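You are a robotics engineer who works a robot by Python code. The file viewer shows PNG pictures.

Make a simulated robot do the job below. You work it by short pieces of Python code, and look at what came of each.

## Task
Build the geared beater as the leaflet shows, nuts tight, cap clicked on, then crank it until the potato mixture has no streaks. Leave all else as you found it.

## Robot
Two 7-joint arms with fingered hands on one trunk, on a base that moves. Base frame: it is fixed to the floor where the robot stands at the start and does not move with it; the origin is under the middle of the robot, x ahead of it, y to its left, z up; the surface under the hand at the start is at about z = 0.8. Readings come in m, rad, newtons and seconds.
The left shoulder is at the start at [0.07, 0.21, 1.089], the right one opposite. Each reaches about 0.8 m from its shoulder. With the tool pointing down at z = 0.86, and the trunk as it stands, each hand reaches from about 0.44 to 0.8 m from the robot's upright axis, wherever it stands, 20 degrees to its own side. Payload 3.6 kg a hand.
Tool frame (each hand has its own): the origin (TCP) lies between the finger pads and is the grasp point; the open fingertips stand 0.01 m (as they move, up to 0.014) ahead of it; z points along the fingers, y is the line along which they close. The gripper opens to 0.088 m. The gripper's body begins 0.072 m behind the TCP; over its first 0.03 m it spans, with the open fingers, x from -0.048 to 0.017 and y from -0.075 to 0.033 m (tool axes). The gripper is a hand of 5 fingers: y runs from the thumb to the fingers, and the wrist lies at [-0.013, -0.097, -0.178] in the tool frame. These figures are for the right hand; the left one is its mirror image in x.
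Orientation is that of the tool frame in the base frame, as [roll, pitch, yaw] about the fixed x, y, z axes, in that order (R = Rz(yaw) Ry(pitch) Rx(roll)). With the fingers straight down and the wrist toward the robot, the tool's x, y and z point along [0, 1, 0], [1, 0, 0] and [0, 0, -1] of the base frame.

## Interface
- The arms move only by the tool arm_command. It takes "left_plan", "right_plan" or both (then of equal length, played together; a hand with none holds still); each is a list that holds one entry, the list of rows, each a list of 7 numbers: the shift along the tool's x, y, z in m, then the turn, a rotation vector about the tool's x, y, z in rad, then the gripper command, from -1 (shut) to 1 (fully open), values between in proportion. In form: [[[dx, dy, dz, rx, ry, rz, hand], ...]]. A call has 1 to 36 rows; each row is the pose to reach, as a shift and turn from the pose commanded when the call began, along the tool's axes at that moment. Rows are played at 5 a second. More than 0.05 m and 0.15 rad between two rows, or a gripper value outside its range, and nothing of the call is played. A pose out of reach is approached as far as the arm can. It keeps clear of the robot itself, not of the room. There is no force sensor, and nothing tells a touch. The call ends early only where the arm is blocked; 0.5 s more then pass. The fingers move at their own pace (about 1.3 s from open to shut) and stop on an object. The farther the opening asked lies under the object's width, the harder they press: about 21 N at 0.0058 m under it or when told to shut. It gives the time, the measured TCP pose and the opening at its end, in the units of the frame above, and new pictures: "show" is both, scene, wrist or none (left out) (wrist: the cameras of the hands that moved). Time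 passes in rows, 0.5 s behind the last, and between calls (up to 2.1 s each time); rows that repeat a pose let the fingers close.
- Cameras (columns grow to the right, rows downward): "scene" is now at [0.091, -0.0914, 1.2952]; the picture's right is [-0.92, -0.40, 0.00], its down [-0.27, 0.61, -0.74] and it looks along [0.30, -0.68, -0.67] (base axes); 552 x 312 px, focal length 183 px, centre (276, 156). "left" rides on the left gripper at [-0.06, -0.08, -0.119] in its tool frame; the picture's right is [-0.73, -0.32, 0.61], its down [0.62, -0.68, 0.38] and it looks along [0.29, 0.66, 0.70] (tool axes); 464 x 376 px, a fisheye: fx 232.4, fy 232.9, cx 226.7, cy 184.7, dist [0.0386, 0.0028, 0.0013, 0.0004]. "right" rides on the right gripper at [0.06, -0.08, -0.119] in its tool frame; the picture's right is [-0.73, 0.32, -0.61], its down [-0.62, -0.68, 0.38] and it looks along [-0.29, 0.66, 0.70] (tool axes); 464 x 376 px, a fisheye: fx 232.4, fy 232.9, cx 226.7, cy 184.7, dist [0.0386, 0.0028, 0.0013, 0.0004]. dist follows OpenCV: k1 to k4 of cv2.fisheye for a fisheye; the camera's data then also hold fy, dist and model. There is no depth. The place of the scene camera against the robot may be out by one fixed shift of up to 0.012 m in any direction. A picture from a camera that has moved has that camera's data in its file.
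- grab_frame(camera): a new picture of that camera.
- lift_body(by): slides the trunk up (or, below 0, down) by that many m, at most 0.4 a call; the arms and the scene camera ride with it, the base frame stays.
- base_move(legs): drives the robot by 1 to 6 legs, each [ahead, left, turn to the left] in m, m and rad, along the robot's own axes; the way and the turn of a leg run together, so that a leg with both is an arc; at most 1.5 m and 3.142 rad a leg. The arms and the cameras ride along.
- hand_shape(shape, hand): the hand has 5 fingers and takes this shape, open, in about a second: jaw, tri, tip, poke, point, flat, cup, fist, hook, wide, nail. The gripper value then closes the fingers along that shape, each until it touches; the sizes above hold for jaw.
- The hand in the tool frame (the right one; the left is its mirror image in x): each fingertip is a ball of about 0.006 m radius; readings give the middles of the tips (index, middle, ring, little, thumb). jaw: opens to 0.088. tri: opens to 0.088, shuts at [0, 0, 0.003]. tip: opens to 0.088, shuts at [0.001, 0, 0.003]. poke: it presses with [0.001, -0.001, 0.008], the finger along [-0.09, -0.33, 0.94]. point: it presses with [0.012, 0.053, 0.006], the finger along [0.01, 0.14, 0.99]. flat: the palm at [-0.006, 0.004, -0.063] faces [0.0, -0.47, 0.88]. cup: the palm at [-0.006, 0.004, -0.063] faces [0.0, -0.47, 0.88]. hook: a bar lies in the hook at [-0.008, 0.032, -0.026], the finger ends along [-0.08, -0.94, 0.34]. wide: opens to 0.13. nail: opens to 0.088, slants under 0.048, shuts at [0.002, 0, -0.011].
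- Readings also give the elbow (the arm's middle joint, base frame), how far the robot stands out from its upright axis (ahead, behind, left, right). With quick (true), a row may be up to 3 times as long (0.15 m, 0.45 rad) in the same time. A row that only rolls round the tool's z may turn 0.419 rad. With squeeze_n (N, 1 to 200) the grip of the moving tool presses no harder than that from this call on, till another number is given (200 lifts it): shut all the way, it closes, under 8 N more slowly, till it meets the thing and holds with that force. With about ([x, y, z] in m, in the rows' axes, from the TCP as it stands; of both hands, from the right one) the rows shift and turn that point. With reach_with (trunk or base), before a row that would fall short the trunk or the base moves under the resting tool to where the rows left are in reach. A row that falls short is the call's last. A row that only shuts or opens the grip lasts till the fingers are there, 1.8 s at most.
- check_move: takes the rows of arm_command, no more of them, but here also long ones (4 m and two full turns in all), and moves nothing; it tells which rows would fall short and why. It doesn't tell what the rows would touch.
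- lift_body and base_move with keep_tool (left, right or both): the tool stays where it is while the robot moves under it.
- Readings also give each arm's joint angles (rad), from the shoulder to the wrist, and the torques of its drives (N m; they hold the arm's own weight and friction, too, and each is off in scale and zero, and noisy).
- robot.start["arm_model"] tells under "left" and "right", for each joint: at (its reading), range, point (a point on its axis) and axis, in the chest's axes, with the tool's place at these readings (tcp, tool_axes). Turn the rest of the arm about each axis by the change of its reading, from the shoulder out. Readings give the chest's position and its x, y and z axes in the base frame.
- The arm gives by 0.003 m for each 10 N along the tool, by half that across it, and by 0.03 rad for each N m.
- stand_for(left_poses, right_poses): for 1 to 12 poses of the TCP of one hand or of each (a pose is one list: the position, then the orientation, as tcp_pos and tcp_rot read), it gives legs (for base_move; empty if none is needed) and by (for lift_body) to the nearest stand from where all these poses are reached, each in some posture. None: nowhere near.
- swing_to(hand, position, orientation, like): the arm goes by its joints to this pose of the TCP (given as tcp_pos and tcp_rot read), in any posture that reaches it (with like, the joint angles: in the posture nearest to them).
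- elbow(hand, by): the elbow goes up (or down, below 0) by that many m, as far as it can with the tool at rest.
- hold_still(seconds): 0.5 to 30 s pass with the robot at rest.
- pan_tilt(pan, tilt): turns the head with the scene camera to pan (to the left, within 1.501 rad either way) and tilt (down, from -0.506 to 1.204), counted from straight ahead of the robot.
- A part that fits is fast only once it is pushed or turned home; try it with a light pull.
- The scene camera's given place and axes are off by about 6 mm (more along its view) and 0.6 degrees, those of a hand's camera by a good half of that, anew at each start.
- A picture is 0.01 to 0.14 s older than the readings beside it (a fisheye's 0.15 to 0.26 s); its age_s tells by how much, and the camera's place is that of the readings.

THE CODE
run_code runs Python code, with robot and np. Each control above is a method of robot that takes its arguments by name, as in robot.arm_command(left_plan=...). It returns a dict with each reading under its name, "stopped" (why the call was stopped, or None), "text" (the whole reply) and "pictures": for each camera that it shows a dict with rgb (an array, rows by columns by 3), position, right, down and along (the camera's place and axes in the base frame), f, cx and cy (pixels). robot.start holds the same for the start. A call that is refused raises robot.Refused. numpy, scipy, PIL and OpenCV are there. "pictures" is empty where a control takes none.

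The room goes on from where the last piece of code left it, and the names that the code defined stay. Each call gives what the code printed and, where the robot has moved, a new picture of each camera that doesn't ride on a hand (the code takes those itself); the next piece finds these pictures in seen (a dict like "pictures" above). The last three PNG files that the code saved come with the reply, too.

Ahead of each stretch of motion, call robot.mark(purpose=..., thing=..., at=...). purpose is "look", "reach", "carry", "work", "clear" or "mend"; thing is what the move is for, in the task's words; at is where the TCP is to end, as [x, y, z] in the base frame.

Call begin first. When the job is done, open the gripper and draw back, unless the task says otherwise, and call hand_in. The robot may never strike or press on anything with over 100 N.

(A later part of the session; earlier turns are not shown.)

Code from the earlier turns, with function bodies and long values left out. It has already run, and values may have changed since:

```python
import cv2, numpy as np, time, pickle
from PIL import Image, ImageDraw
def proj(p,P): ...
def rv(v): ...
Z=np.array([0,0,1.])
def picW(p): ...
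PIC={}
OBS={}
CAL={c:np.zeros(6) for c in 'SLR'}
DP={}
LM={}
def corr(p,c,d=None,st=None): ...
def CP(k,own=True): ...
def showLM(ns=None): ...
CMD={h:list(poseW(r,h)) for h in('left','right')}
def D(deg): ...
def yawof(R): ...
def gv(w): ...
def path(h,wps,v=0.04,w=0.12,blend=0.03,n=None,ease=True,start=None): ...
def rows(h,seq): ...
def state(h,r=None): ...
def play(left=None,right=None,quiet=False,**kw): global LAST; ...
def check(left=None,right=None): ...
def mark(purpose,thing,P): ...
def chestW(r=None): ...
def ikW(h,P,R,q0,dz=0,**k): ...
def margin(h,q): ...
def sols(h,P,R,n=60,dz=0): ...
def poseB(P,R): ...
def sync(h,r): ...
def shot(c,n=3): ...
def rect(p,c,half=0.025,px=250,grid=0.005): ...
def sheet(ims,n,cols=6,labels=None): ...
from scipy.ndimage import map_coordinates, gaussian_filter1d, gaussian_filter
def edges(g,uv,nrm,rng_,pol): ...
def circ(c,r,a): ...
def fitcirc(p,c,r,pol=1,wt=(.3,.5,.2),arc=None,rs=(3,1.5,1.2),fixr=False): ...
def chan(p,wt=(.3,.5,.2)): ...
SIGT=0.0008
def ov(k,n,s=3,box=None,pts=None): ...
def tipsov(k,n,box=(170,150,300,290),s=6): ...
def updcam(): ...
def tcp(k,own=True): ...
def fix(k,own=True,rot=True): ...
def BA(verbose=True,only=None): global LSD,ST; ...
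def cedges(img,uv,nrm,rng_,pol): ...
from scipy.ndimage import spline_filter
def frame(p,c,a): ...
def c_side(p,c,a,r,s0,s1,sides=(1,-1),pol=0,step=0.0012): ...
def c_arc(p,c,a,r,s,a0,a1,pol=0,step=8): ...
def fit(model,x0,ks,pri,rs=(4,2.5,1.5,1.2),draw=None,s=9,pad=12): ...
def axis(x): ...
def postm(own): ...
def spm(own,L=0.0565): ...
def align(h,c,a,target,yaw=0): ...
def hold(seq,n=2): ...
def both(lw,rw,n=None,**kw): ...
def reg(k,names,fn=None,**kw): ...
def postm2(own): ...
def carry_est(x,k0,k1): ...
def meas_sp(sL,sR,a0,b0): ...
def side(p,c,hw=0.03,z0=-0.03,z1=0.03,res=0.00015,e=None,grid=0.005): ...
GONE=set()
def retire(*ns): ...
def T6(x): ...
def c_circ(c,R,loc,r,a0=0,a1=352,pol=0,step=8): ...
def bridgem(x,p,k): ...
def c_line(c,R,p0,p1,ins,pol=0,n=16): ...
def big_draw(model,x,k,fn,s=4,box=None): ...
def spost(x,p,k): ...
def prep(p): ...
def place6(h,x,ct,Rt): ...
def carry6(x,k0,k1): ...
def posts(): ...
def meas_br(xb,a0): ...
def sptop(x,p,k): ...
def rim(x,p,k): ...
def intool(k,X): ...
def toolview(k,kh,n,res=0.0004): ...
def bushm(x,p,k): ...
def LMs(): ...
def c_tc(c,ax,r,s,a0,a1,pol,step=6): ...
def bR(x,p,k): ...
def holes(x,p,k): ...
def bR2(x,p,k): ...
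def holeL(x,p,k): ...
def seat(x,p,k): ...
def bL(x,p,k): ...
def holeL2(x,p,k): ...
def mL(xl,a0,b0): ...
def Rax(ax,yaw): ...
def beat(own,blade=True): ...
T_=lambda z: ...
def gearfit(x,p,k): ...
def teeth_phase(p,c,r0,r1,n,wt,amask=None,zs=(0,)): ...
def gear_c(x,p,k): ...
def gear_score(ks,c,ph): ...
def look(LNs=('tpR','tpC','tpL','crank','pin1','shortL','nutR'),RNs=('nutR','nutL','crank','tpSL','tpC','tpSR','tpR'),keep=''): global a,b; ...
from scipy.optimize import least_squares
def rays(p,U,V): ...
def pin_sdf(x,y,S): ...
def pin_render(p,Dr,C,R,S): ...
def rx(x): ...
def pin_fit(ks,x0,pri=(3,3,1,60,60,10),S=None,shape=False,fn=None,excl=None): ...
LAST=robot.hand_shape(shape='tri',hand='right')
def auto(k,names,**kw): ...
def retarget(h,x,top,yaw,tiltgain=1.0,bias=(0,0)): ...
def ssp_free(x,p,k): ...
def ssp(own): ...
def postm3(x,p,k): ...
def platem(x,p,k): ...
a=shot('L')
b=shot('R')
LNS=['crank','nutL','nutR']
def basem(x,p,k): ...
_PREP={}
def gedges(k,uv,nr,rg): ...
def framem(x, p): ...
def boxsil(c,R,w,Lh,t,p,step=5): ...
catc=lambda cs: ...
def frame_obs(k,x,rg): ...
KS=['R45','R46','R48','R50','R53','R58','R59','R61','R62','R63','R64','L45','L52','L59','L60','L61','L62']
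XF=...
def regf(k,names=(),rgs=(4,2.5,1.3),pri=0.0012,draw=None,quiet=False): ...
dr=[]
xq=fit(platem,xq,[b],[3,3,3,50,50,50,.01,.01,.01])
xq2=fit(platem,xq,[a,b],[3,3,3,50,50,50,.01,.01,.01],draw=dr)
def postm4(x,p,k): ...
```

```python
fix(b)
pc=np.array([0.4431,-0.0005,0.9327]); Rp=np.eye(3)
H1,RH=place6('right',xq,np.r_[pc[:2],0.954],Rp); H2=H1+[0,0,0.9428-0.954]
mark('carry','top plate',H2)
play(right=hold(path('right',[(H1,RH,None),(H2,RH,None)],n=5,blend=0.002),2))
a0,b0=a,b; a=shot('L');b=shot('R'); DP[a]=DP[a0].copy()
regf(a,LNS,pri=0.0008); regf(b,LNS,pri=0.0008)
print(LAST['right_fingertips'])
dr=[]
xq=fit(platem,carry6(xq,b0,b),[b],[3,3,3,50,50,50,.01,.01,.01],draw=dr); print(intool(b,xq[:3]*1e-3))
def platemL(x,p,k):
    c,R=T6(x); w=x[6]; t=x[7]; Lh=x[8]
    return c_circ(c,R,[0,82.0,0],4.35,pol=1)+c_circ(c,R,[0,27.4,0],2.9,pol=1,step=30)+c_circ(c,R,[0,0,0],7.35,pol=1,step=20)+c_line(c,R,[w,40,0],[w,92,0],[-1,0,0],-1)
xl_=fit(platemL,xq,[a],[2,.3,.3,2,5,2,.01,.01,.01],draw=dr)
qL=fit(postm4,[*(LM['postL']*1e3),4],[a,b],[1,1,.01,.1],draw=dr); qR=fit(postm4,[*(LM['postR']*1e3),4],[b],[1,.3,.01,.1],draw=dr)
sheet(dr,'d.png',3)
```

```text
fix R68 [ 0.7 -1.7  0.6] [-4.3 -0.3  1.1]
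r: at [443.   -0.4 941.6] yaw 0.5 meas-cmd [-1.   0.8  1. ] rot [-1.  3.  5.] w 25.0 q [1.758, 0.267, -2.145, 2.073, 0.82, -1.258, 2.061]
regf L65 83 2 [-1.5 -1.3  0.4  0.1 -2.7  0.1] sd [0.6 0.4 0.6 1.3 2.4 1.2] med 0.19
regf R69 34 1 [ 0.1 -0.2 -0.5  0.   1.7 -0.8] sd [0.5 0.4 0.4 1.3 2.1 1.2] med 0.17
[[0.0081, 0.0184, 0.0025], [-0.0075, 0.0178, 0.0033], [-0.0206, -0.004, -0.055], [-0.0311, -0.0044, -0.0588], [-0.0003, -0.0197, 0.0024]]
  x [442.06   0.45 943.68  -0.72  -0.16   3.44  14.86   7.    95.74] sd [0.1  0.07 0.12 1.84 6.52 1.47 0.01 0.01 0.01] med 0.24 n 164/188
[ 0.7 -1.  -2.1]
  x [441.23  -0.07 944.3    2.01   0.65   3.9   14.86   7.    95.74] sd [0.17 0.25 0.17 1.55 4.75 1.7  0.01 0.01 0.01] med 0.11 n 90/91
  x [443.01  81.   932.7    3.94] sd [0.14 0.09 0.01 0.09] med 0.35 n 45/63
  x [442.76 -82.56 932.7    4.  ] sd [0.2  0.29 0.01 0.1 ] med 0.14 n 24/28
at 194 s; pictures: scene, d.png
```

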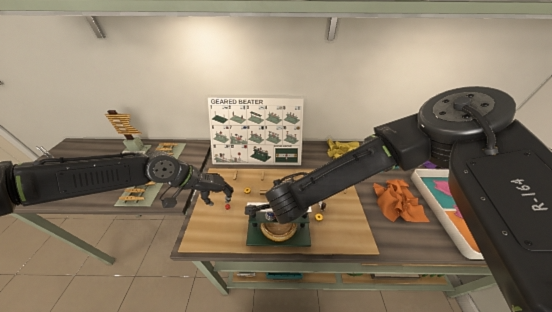

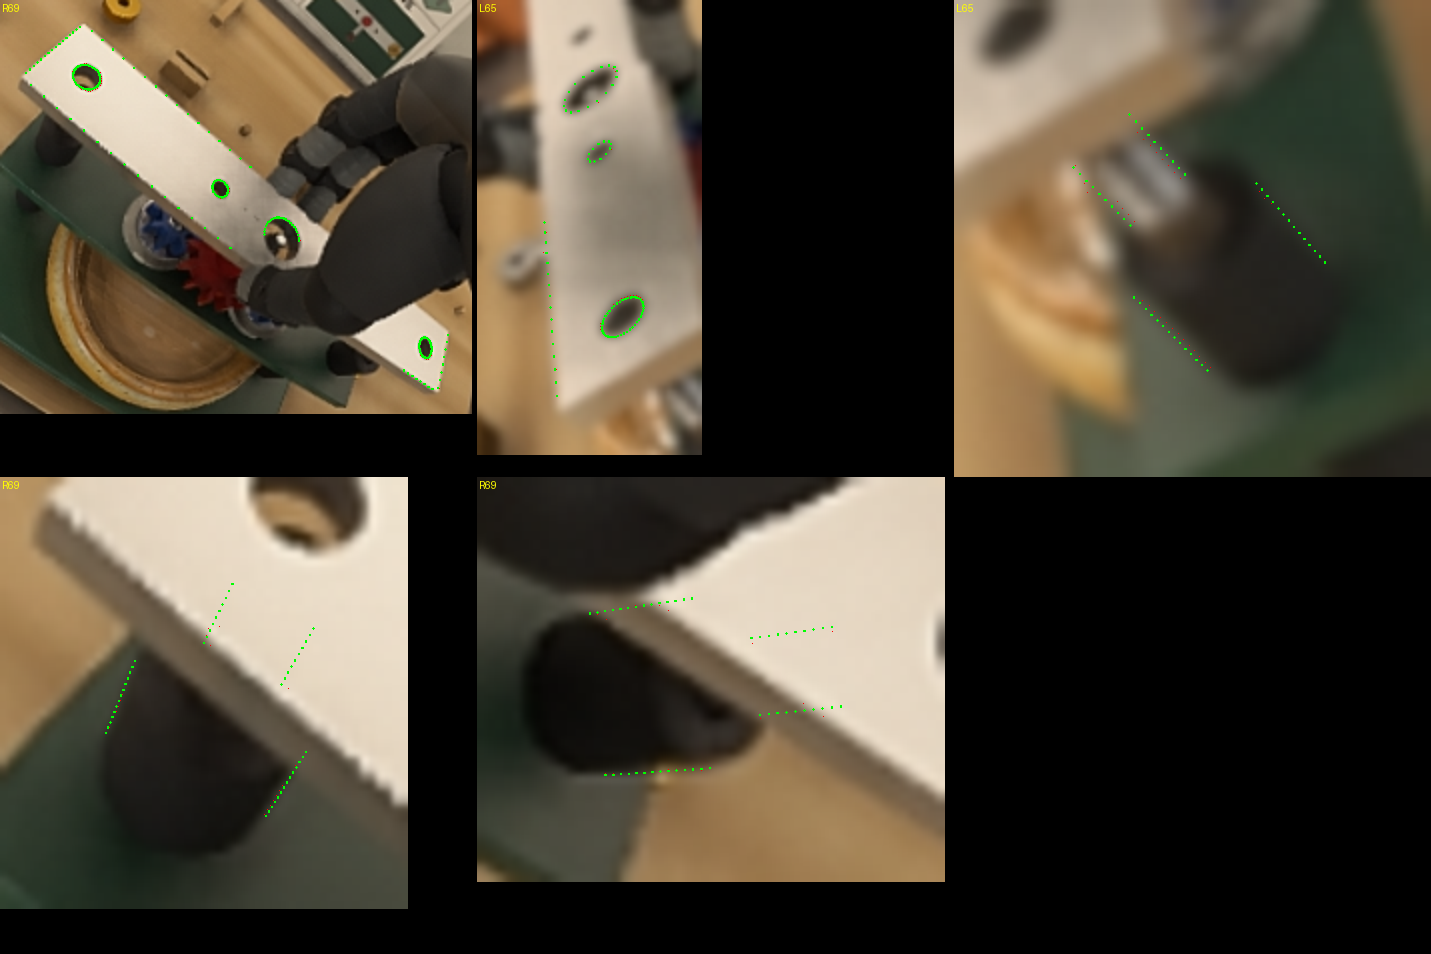

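```python
fix(b)
P0=CMD['right'][0].copy(); RH=rv(np.array([0,0,-0.003]))@CMD['right'][1]; d=np.array([0.0008,-0.0007,0])
zs=[-0.001,-0.003,-0.005,-0.0075,-0.0105]
mark('carry','top plate',P0+d+[0,0,zs[-1]])
play(right=hold([(P0+d+[0,0,z],RH,0.0) for z in zs],2))
a0,b0=a,b; a=shot('L');b=shot('R'); DP[a]=DP[a0].copy()
regf(a,LNS,pri=0.0008); regf(b,LNS,pri=0.0008)
print(LAST['right_fingertips'])
dr=[]
xq=fit(platem,carry6(xq,b0,b),[b],[3,3,3,50,50,50,.01,.01,.01],draw=dr,rs=(6,4,2.5,1.5,1.2)); print(intool(b,xq[:3]*1e-3))
sheet([ov(a,None,2,pts={}),ov(b,None,2,pts={})],'ab.png',2)
```

```text
fix R69 [-1.1  0.9  0.9] [-0.6  3.1  3.7]
r: at [445.2  -0.8 931.9] yaw 0.5 meas-cmd [1.4 0.1 0.8] rot [-0. -0.  4.] w 24.3 q [1.733, 0.265, -2.155, 2.058, 0.794, -1.251, 2.066]
regf L66 77 1 [-1.2 -1.4  0.3  0.1 -2.4 -0.1] sd [0.7 0.4 0.6 1.4 2.6 1.2] med 0.16
regf R70 30 1 [ 0.2  0.2  0.2  0.2  1.2 -0.3] sd [0.4 0.4 0.4 1.3 1.7 1.1] med 0.14
[[0.007, 0.0188, 0.0043], [-0.0075, 0.0178, 0.0033], [-0.0206, -0.004, -0.055], [-0.0311, -0.0044, -0.0588], [0.0009, -0.0188, 0.0019]]
  x [443.74  -0.9  933.78 -11.4   12.34   0.35  14.85   7.    95.74] sd [0.1  0.07 0.13 1.9  6.45 1.5  0.01 0.01 0.01] med 0.25 n 152/179
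[ 0.4 -0.9 -2. ]
at 195 s; pictures: scene, ab.png
```

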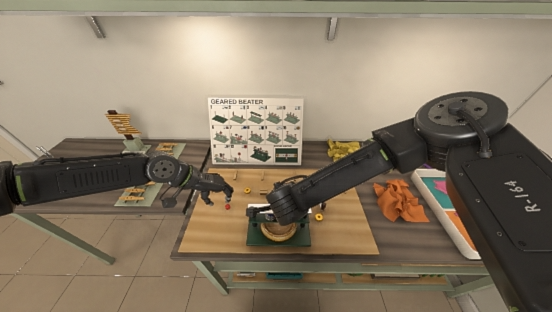

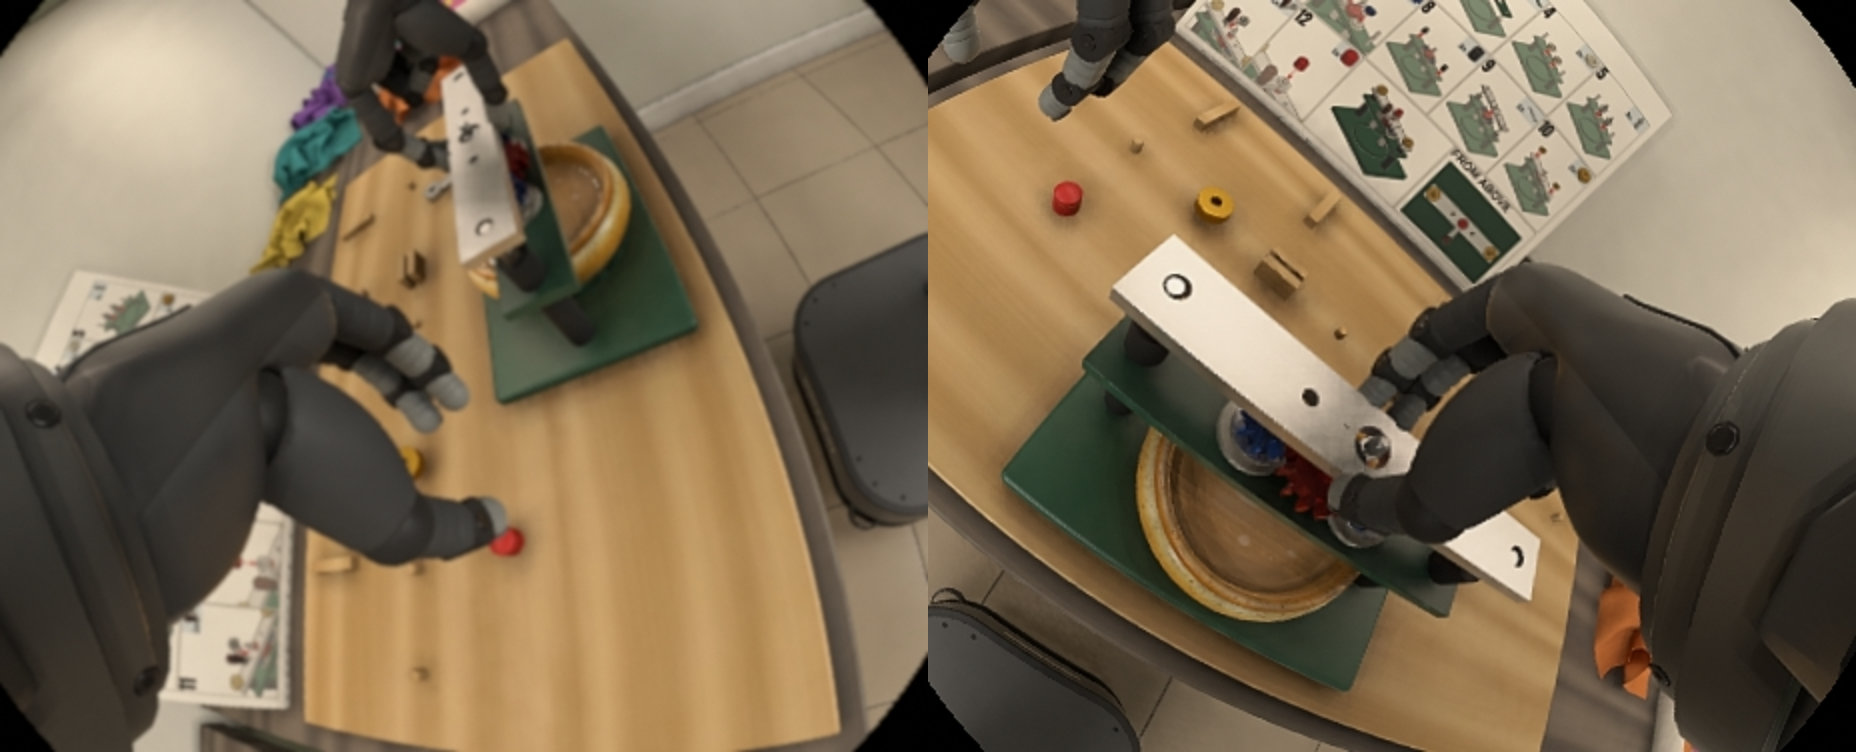

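```python
fix(b)
P0=CMD['right'][0].copy(); RH=rv(np.array([0.004,-0.004,0]))@CMD['right'][1]; d=np.array([-0.0006,0.0002,0])
zs=[-0.002,-0.0045,-0.007,-0.0095,-0.012,-0.0145,-0.0168]
mark('carry','top plate',P0+d+[0,0,zs[-1]])
play(right=hold([(P0+d+[0,0,z],RH,0.0) for z in zs],2))
a0,b0=a,b; a=shot('L');b=shot('R'); DP[a]=DP[a0].copy()
regf(a,LNS,pri=0.0008); regf(b,LNS,pri=0.0008)
print(LAST['right_fingertips'])
dr=[]
xq=fit(platem,carry6(xq,b0,b),[b],[3,3,3,50,50,50,.01,.01,.01],draw=dr,rs=(6,4,2.5,1.5,1.2)); print(intool(b,xq[:3]*1e-3))
sheet([ov(a,None,2,pts={}),ov(b,None,2,pts={})],'ab.png',2)
```

```text
fix R70 [ 0.8 -0.4  0.7] [0.9 2.2 2.7]
r: at [444.   -1.  917.1] yaw 0.5 meas-cmd [0.  0.1 2.1] rot [ 2. -7.  1.] w 24.3 q [1.691, 0.26, -2.171, 2.044, 0.738, -1.257, 2.093]
regf L67 80 2 [-1.6 -1.4  0.5  0.1 -3.1  0.6] sd [0.7 0.4 0.6 1.3 2.5 1.3] med 0.21
regf R71 29 1 [ 0.8  0.2 -0.2  0.7  0.5 -1.4] sd [0.4 0.4 0.4 1.5 1.5 1.3] med 0.14
[[0.007, 0.0188, 0.0043], [-0.0075, 0.0178, 0.0033], [-0.0206, -0.004, -0.055], [-0.0311, -0.0044, -0.0588], [0.0009, -0.0188, 0.0019]]
  x [442.55  -0.49 920.72  35.9   -3.5   -2.26  14.85   7.    95.74] sd [0.11 0.06 0.13 1.98 6.76 1.62 0.01 0.01 0.01] med 0.23 n 133/158
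[ 0.2 -0.6 -3. ]
at 197 s; pictures: scene, ab.png
```

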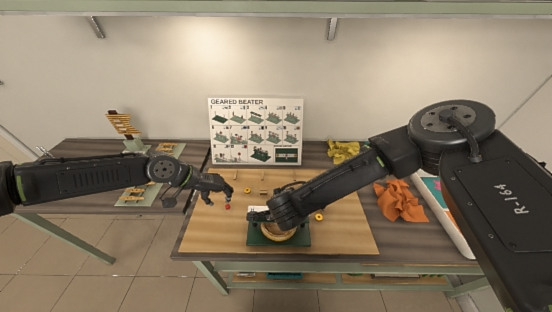

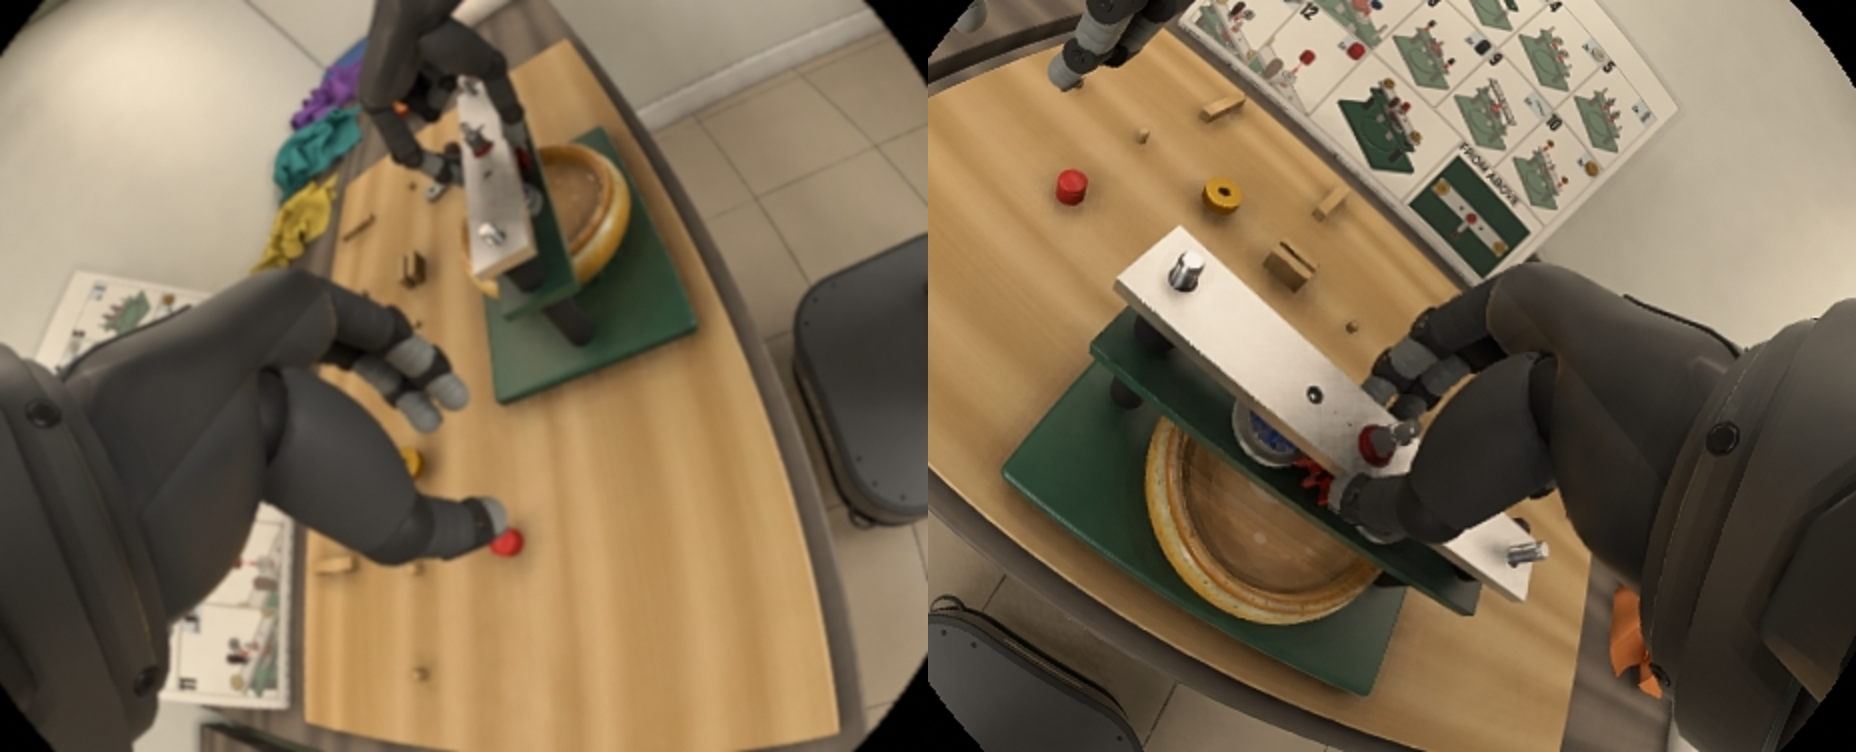

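```python
fix(b)
P0=CMD['right'][0].copy(); RH=CMD['right'][1].copy()
mark('clear','top plate',P0+[0,0,0.012])
play(right=hold([(P0,RH,0.034),(P0+[0,0,0.003],RH,0.038),(P0+[0,0,0.012],RH,0.04)],2))
a0,b0=a,b; a=shot('L');b=shot('R'); DP[a]=DP[a0].copy()
regf(a,LNS,pri=0.0008); regf(b,LNS,pri=0.0008)
dr=[]
for x0 in ([443,-0.5,917,0,0,0,14.86,7,95.74],xq):
    xq3=fit(platem,x0,[b],[3,3,3,50,50,50,.01,.01,.01],draw=dr,rs=(6,4,2.5,1.5,1.2))
sheet([ov(a,None,2,pts={}),ov(b,None,2,pts={})],'ab.png',2)
```

```text
fix R71 [-0.8  0.5  2.7] [ 5.3 -7.5 -0.6]
r: at [442.3  -1.3 924.9] yaw 0.4 meas-cmd [-0.9 -0.7 -4.8] rot [-2.  4.  1.] w 40.4 q [1.733, 0.262, -2.173, 2.066, 0.771, -1.248, 2.094]
regf L68 78 2 [-1.5 -1.2  0.5 -0.2 -2.3  0.7] sd [0.7 0.4 0.6 1.3 2.4 1.3] med 0.19
regf R72 32 1 [0.5 1.  0.2 0.4 0.9 0. ] sd [0.4 0.4 0.4 1.5 1.6 1.1] med 0.16
  x [442.46  -0.38 920.65  34.7  -21.94  -2.94  14.86   7.    95.74] sd [0.11 0.07 0.14 2.2  7.55 1.62 0.01 0.01 0.01] med 0.27 n 129/161
  x [442.45  -0.38 920.66  34.78 -22.48  -2.91  14.85   7.    95.74] sd [0.11 0.07 0.14 2.2  7.56 1.62 0.01 0.01 0.01] med 0.27 n 130/161
at 199 s; pictures: scene, ab.png
```

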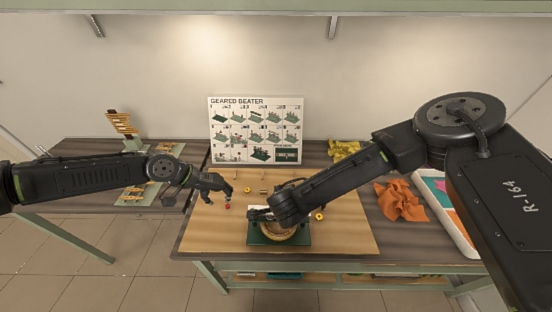

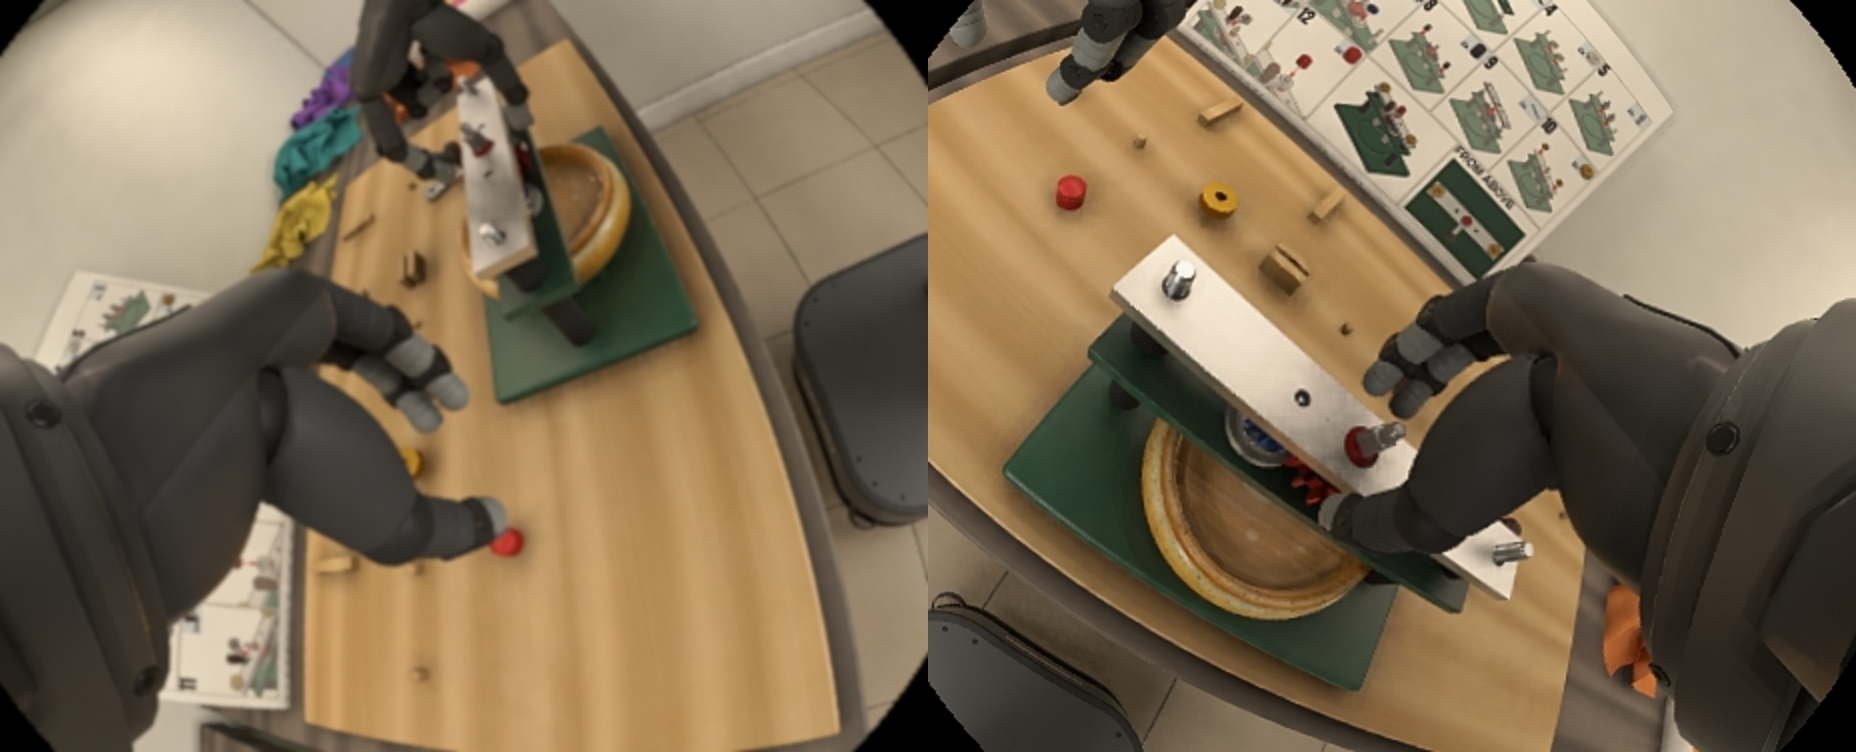

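```python
fix(b); fix(a)
RH=D(3); nL=LM['nutL'].copy()
pz=np.array([0.4432,0.058,0.9335])
rs=path('right',[((0.4425,0.005,0.937),RH,0.034),((0.443,0.03,0.939),RH,0.02),(pz+[0,0,0.003],RH,0.0),(pz,RH,0.0)],v=0.014,blend=0.005)
rs+=[(pz+[0,0,z],RH,0.0) for z in (-0.002,-0.0045,-0.007,-0.009,-0.011)]
ls=path('left',[((0.54,0.16,0.92),D(-55),0.04),(nL+[0,0.002,0.045],D(-45),0.042),(nL+[0,0,0.012],D(-45),None)],n=len(rs))
print(len(rs)); check(left=ls,right=rs)
mark('work','top plate',pz+[0,0,-0.011])
play(left=ls,right=hold(rs,2),squeeze_n=8)
a=shot('L');b=shot('R')
regf(b,['nutR','crank'],pri=0.0008); reg(a,['crank','nutR'])
print(LAST['right_fingertips'],np.round(tcp(b)[0]*1e3,1))
def platem2(x,p,k):
    c,R=T6(x); w=x[6]; t=x[7]; Lh=x[8]
    return (c_line(c,R,[w,74,0],[w,92,0],[-1,0,0],-1)+c_line(c,R,[-w+2,Lh,0],[w-2,Lh,0],[0,-1,0],-1)+c_line(c,R,[-w,72,0],[-w,92,0],[1,0,0],-1)+c_line(c,R,[-w,-92,0],[-w,-10,0],[1,0,0],-1))
dr=[]
xq3=fit(platem2,[443,-0.5,917,0,0,0,14.86,7,95.74],[b],[.3,.3,3,50,10,3,.01,.01,.01],draw=dr,rs=(6,4,2.5,1.5,1.2))
sheet([ov(a,None,2,pts={}),ov(b,None,2,pts={})],'ab.png',2); dr[0].save('d.png')
```

```text
fix R72 [-1.1 -1.  -4.7] [-1.8  2.3  0.8]
fix L68 [-1.4 -0.6  0.3] [-4.2  3.9  2.1]
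11
every row is in reach
left fingertips at the last pose, as now bent (base frame): [[0.476, -0.462, 0.834], [0.489, -0.456, 0.834], [0.49, -0.424, 0.884], [0.497, -0.419, 0.889], [0.463, -0.417, 0.834]]
right fingertips at the last pose, as now bent (base frame): [[0.341, -0.453, 0.92], [0.337, -0.466, 0.92], [0.302, -0.47, 0.97], [0.299, -0.48, 0.976], [0.288, -0.444, 0.921]]
l: at [588.4 126.  836.2] yaw -45.2 meas-cmd [ 0.   0.6 -2.1] rot [-5.  3. -3.] w 40.7 q [1.463, 0.522, -2.154, 1.309, 1.672, -0.284, -0.028]
r: at [444.9  60.5 924.4] yaw 2.8 meas-cmd [1.7 2.5 1.9] rot [ 1. -2. -4.] w 0.0 q [1.689, 0.089, -2.114, 1.913, 0.833, -1.257, 2.059]
regf R73 43 1 [ 0.1  0.8  0.2  0.2 -0.3 -0.5] sd [0.4 0.4 0.5 1.4 1.4 1.2] med 0.09
[[0.0067, 0.0012, 0.0032], [-0.0082, 0.0011, 0.003], [-0.0217, -0.0062, -0.0518], [-0.0304, -0.0061, -0.0579], [0.0007, -0.0038, 0.0019]] [443.9  59.1 924.2]
  x [443.    -0.26 916.82   2.03  -3.59  -0.35  14.86   7.    95.74] sd [0.27 0.11 0.47 5.1  7.16 2.69 0.01 0.01 0.01] med 0.08 n 64/64
at 202 s; pictures: scene, ab.png, d.png
```

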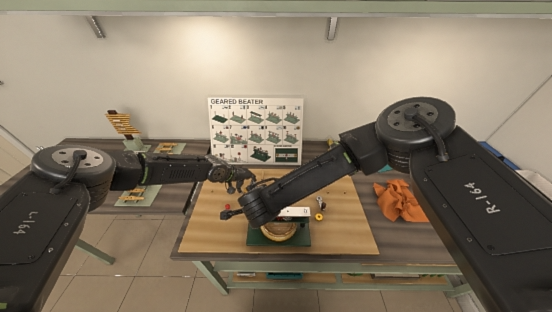

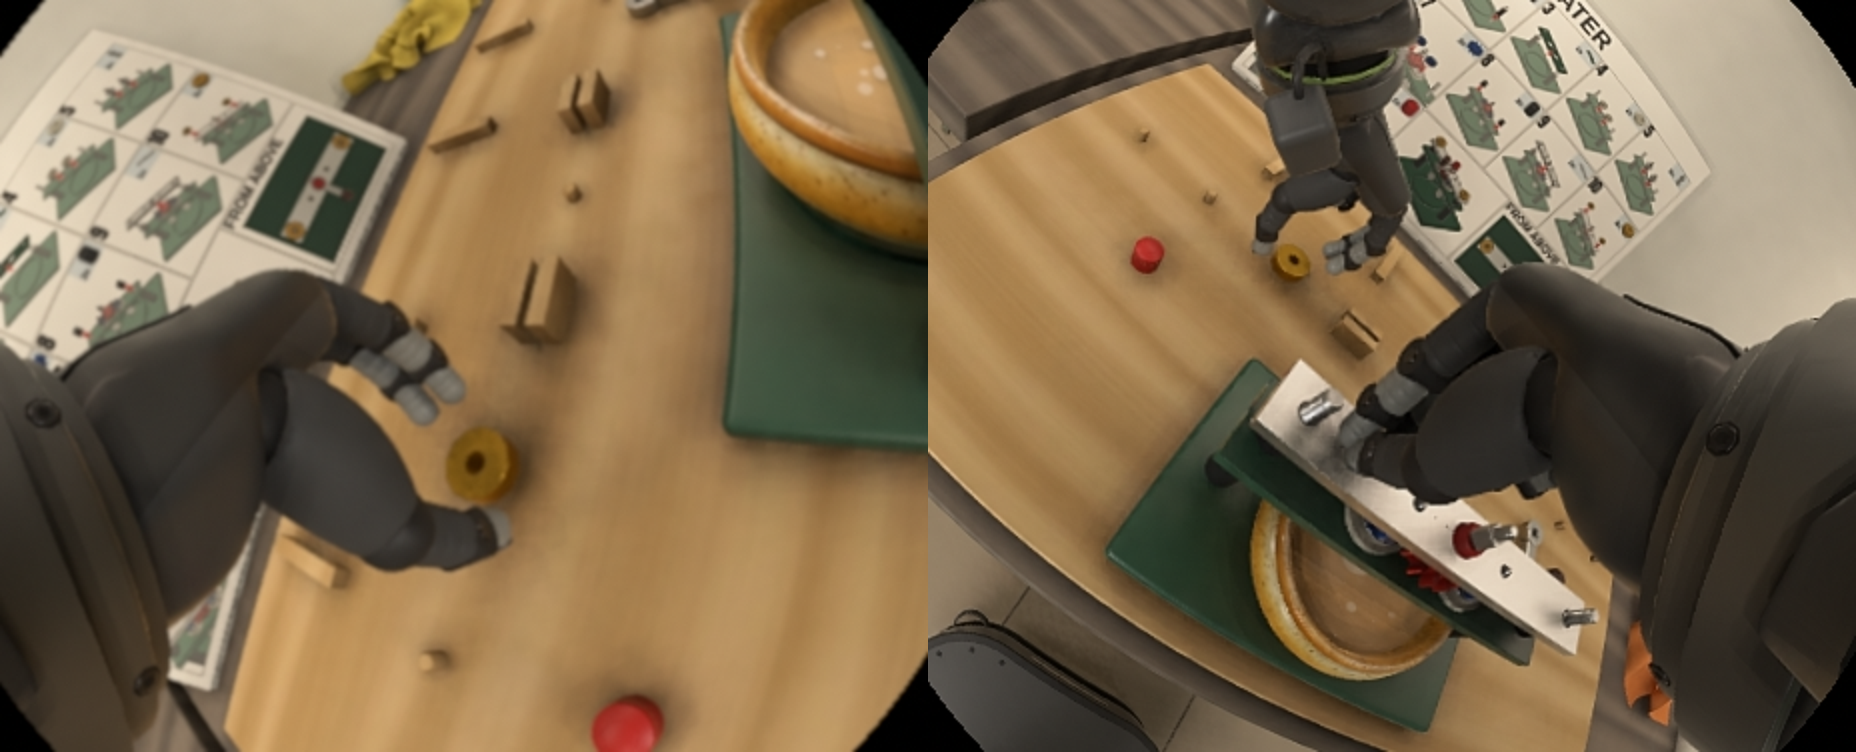

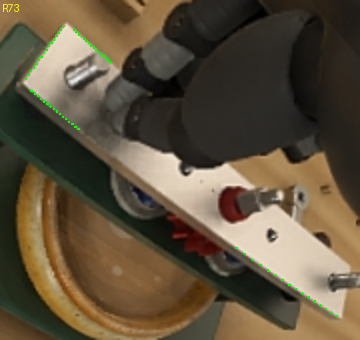

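```python
ims=[rect(CP(a),LM['nutL'],0.022,450),rect(CP('R64'),LM['nutR'],0.022,450),rect(CP('R59'),LM['nutR'],0.022,450),rect(CP('R62'),LM['nutR'],0.022,450),side(CP('R59'),LM['nutR'],0.022,-0.025,0.019,res=0.0001),side(CP(b),LM['nutL'],0.022,-0.025,0.019,res=0.0001),side(CP(b),LM['postL'],0.022,-0.025,0.019,res=0.0001),side(CP('R72'),LM['postR'],0.022,-0.025,0.019,res=0.0001)]
sheet(ims,'r.png',4)
def nutfree(x,p,k):
    c=x[:3]*1e-3; a_=axis(x[3:5]); r=x[5]*1e-3; L=x[6]*1e-3
    return c_side(p,c,a_,r,0.001,0.012)+c_arc(p,c,a_,r,0,-75,75,0)+c_arc(p,c,a_,r,L,105,255,0)+c_arc(p,c,a_,x[7]*1e-3,L,0,352,1)
dr=[]
xnR=fit(nutfree,[475.2,-144.9,811.3,0,0,13.5,14,4],['R59','R64','R62'],[2,2,.3,2,2,1,2,1],draw=dr)
xnL=fit(nutfree,[588.4,125.5,811.5,0,0,*xnR[5:]],[a],[3,3,.3,2,2,.3,.3,.3],draw=dr); print(intool(a,xnL[:3]*1e-3))
sheet(dr,'d.png',4)
```

```text
x [ 475.29 -144.94  811.12   -0.18   -0.18   12.42   15.02    4.55] sd [0.08 0.07 0.23 1.98 1.98 0.08 0.26 0.06] med 0.15 n 231/262
  x [587.91 126.03 811.58   0.03   0.02  13.13  15.27   4.16] sd [0.3  0.08 0.3  1.99 1.99 0.1  0.26 0.06] med 0.10 n 71/78
[-0.7 -0.7 24.2]
at 202 s; pictures: r.png, d.png
```

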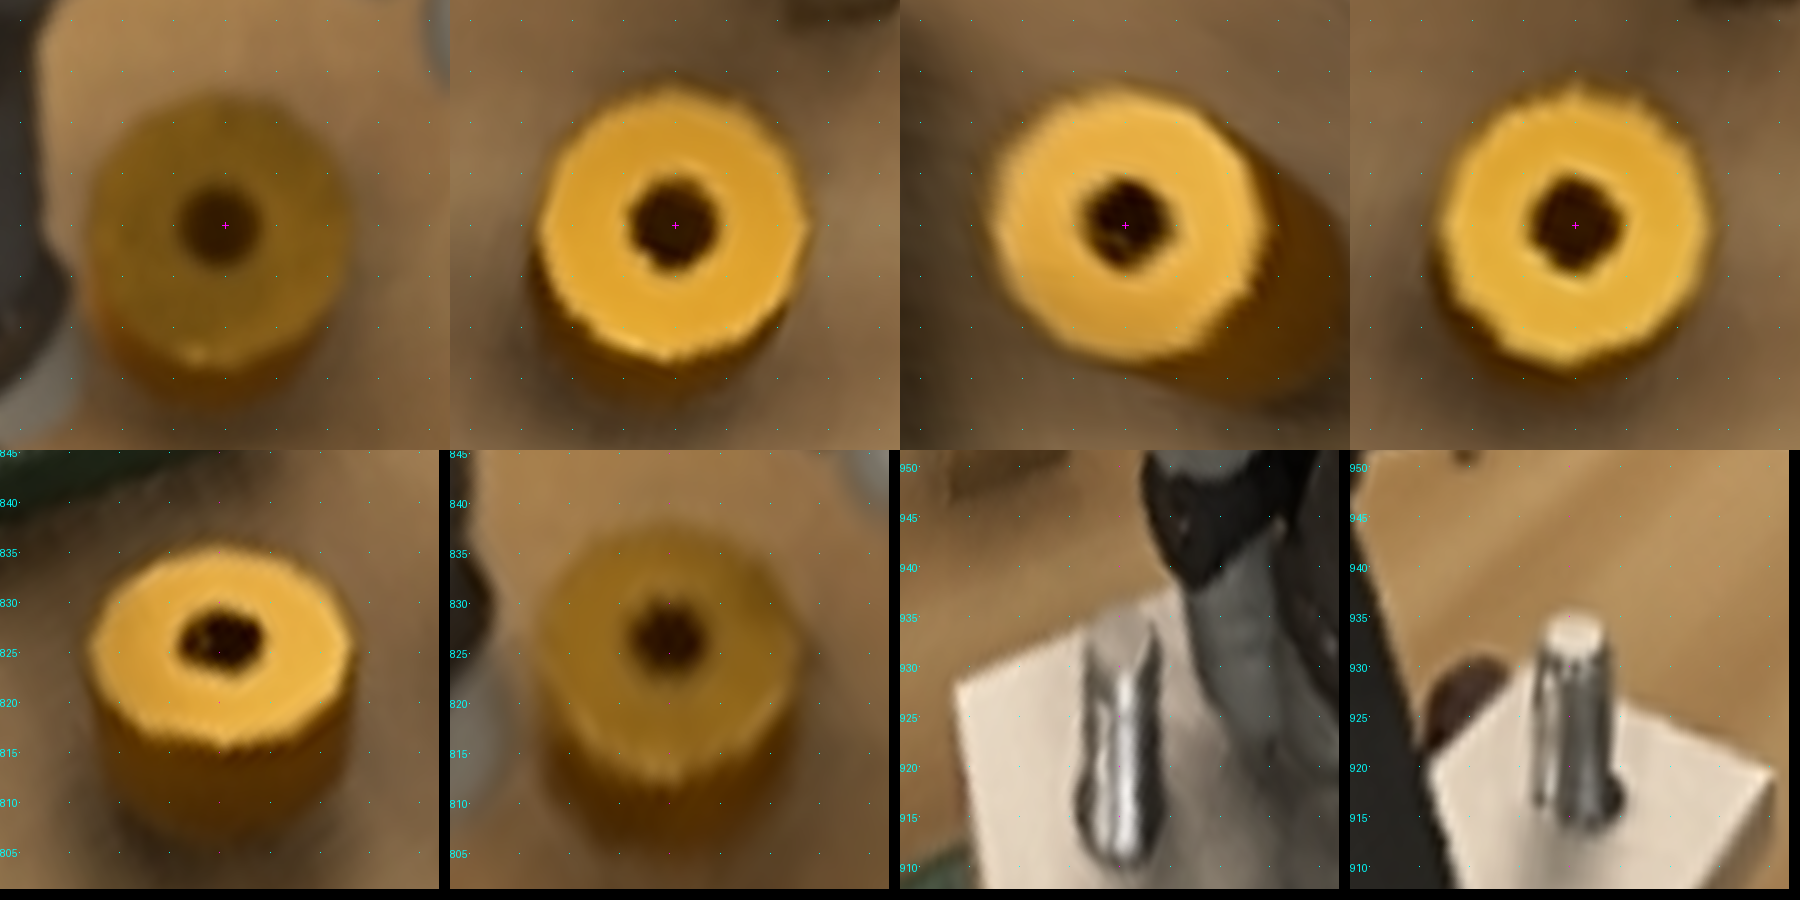

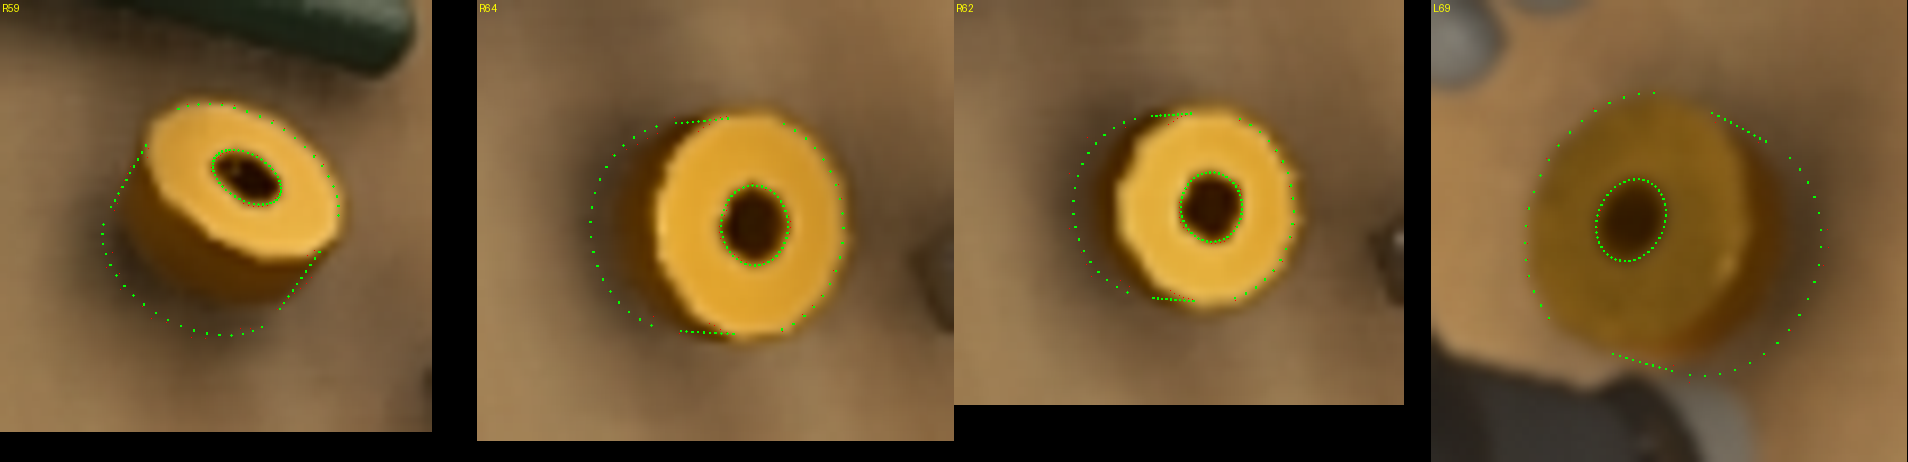

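```python
fix(b)
nR=np.array([0.4753,-0.1449,0.8263]); P0=CMD['right'][0].copy()
rs=path('right',[(P0+[0.004,-0.002,0.024],D(4),0.0),((0.487,0.0,0.958),D(12),0.02),((0.485,-0.135,0.94),D(20),0.04),(nR+[0,0,0.05],None,None),(nR+[0,0,0.0125],None,None)],v=0.032,blend=0.02)
print(len(rs)); check(right=rs)
mark('reach','thumb nuts',nR+[0,0,0.0125])
play(right=hold(rs,2))
a0=a; a=shot('L'); b=shot('R'); regf(b,['nutL','crank'],pri=0.0008); regf(a,['crank'],pri=0.0008)
def nutm(x,p,k):
    c=x[:3]*1e-3; a_=axis(x[3:5])  # x = top centre
    return c_side(p,c,a_,0.0131,-0.008,-0.001)+c_arc(p,c,a_,0.0131,0,105,255,0)+c_arc(p,c,a_,0.0043,0,0,352,1)
dr=[]
xnR=fit(nutm,[*(nR*1e3),0,0],[b],[3,3,.2,2,2],draw=dr); print(intool(b,xnR[:3]*1e-3))
xnL=fit(nutm,[*(LM['nutL']*1e3),0,0],[a],[3,3,.2,2,2],draw=dr); print(intool(a,xnL[:3]*1e-3))
sheet(dr,'d.png',2)
sheet([ov(a,None,2,pts={}),ov(b,None,2,pts={})],'ab.png',2)
```

```text
fix R73 [0.7 1.1 1.7] [ 0.6  0.2 -5.2]
12
every row is in reach
right fingertips at the last pose, as now bent (base frame): [[0.276, -0.648, 0.835], [0.276, -0.663, 0.835], [0.269, -0.676, 0.89], [0.269, -0.686, 0.895], [0.272, -0.655, 0.836]]
r: at [ 477.3 -144.8  838.6] yaw 20.1 meas-cmd [ 2.   0.1 -0.2] rot [-6.  4.  2.] w 39.1 q [1.443, 0.801, -2.168, 1.948, 0.379, -0.75, 1.491]
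regf R74 9 0 [-0.5 -0.6 -0.3 -0.3  0.2 -0.1] sd [0.4 0.6 0.6 1.6 1.5 1.6] med 0.09
regf L70 34 0 [ 0.6  0.6 -0.6  0.6 -0.1  1.6] sd [0.3 0.3 0.9 1.8 1.6 1.5] med 0.09
  x [ 475.16 -145.22  826.26    0.17   -0.06] sd [0.17 0.09 0.2  1.99 2.  ] med 0.14 n 46/66
[ 0.2 -0.5 12.8]
  x [588.47 125.86 826.31   0.07  -0.03] sd [0.18 0.08 0.2  1.99 1.99] med 0.17 n 65/69
[-0.5 -1.2  9.2]
at 206 s; pictures: scene, d.png, ab.png
```

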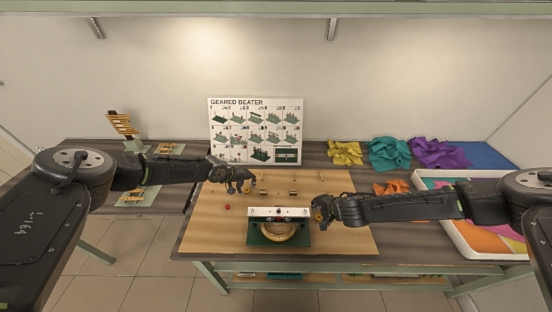

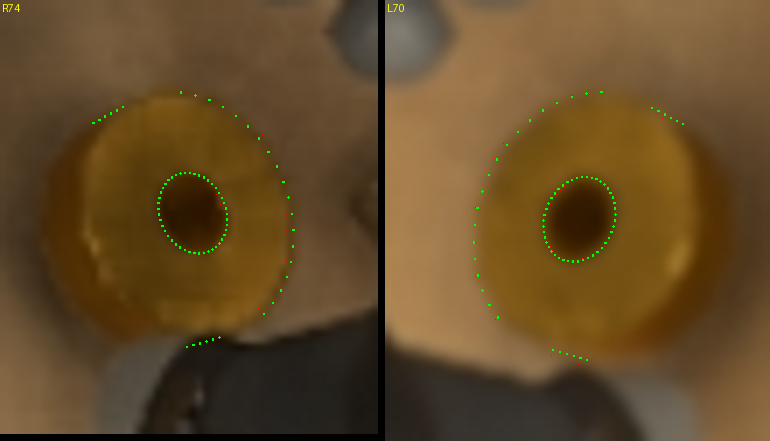

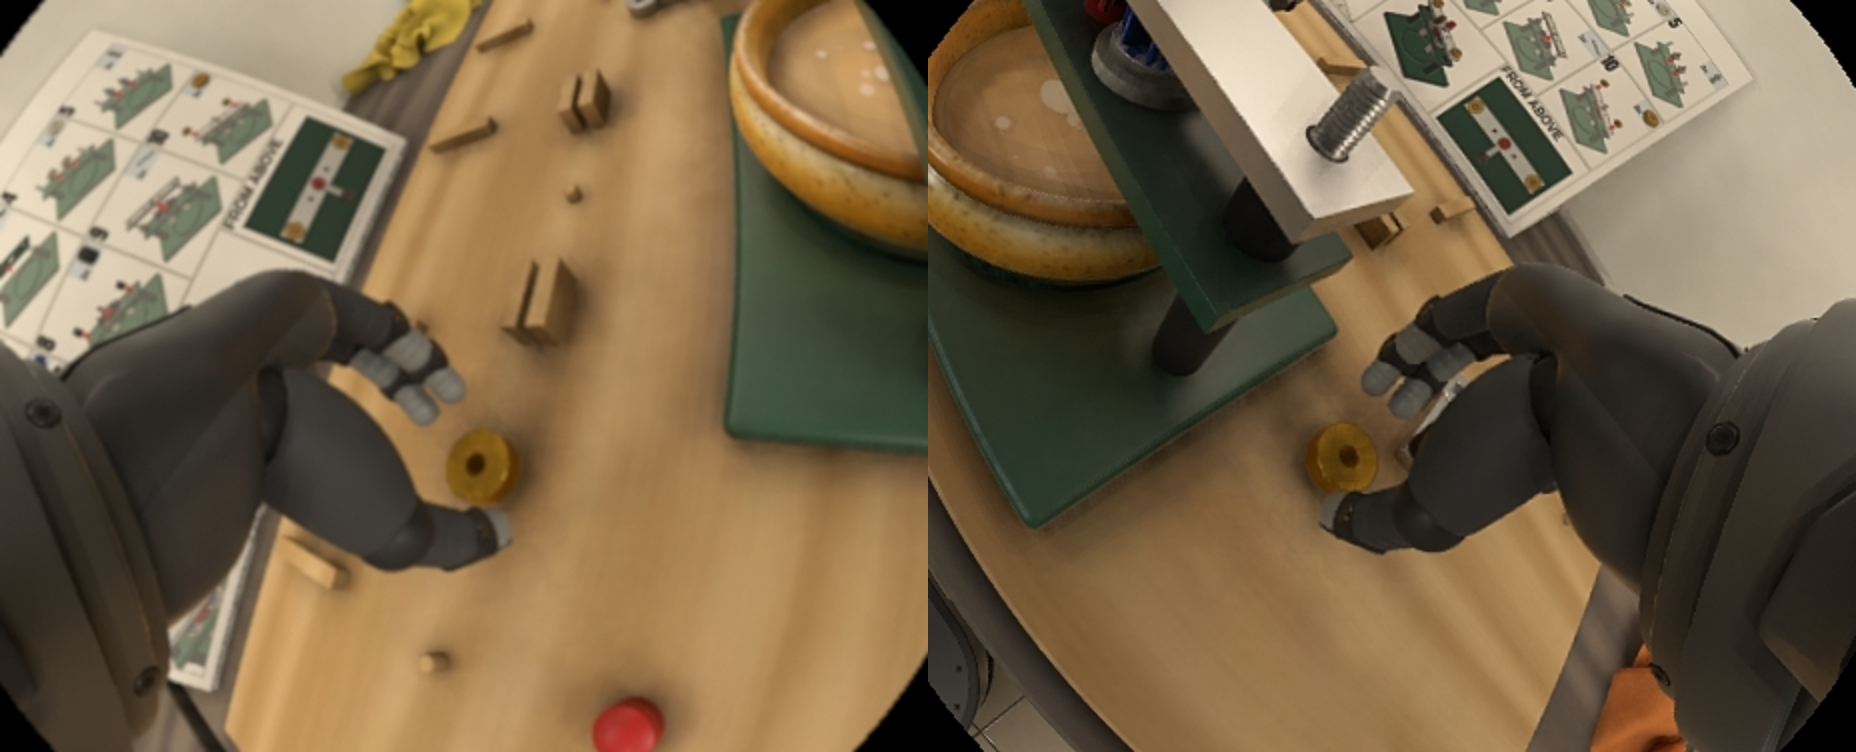

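```python
fix(a);fix(b)
RL=D(-45);RR=D(20)
TL=np.r_[xnL[:2]*1e-3,0.8238]-RL@[0,0.0005,0]; TR=np.r_[xnR[:2]*1e-3,0.8238]-RR@[0,0.0005,0]
mark('reach','thumb nuts',TR)
play(**hold(both([(TL,RL,0.034)],[(TR,RR,0.034)],n=3),2))
a=shot('L'); b=shot('R'); regf(b,['crank'],pri=0.0008); regf(a,['crank'],pri=0.0008)
def nutm(x,p,k):
    c=x[:3]*1e-3; a_=axis(x[3:5]); sg=1 if k[0]=='L' else -1
    return c_arc(p,c,a_,0.0131,0,*((95,200) if sg==1 else (160,265)),0)+c_arc(p,c,a_,0.0043,0,0,352,1)
dr=[]
yR=fit(nutm,xnR,[b],[3,3,.2,2,2],draw=dr); print(intool(b,yR[:3]*1e-3),np.round(tcp(b)[0]*1e3,1))
yL=fit(nutm,xnL,[a],[3,3,.2,2,2],draw=dr); print(intool(a,yL[:3]*1e-3),np.round(tcp(a)[0]*1e3,1))
sheet(dr,'d.png',2); print(LAST['left_fingertips'],LAST['right_fingertips'])
```

```text
fix L70 [ 1.2 -0.1 -2.8] [-2.1  4.2 -2.4]
fix R74 [ 0.4 -0.2  0.3] [-7.1  2.9  2.4]
l: at [587.8 127.4 825. ] yaw -45.1 meas-cmd [-0.4  1.2  1.2] rot [ 7. -2. -1.] w 34.3 q [1.438, 0.51, -2.164, 1.286, 1.646, -0.262, -0.014]
r: at [ 477.2 -144.5  823.5] yaw 20.2 meas-cmd [ 2.5  0.9 -0.3] rot [ 7. -4.  4.] w 34.4 q [1.386, 0.796, -2.149, 1.908, 0.321, -0.728, 1.515]
regf R75 6 0 [ 0.3 -0.7  0.2 -0.2 -0.2 -0.3] sd [0.7 0.6 0.6 1.6 1.6 1.6] med 0.16
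regf L71 28 0 [ 0.3 -1.3  0.2 -0.4 -0.   0.7] sd [0.3 0.3 0.9 1.7 1.6 1.5] med 0.08
  x [ 475.07 -145.4   826.23    0.27   -0.08] sd [0.19 0.1  0.2  1.99 2.  ] med 0.16 n 51/54
[ 0.  -1.7 -2.6] [ 476.7 -144.8  823.7]
  x [589.12 125.9  826.29   0.06  -0.02] sd [0.19 0.08 0.2  1.99 1.99] med 0.17 n 53/59
[ 0.   0.6 -0.4] [588.7 126.3 825.9]
[[-0.0065, 0.0231, 0.0024], [0.0065, 0.0223, 0.0034], [0.0217, -0.0061, -0.0462], [0.0303, -0.0075, -0.0519], [0.0003, -0.0241, 0.0021]] [[0.0062, 0.0234, 0.003], [-0.008, 0.0237, 0.0031], [-0.0209, -0.006, -0.046], [-0.0302, -0.0072, -0.0515], [0.0, -0.0243, 0.0017]]
at 207 s; pictures: scene, d.png
```

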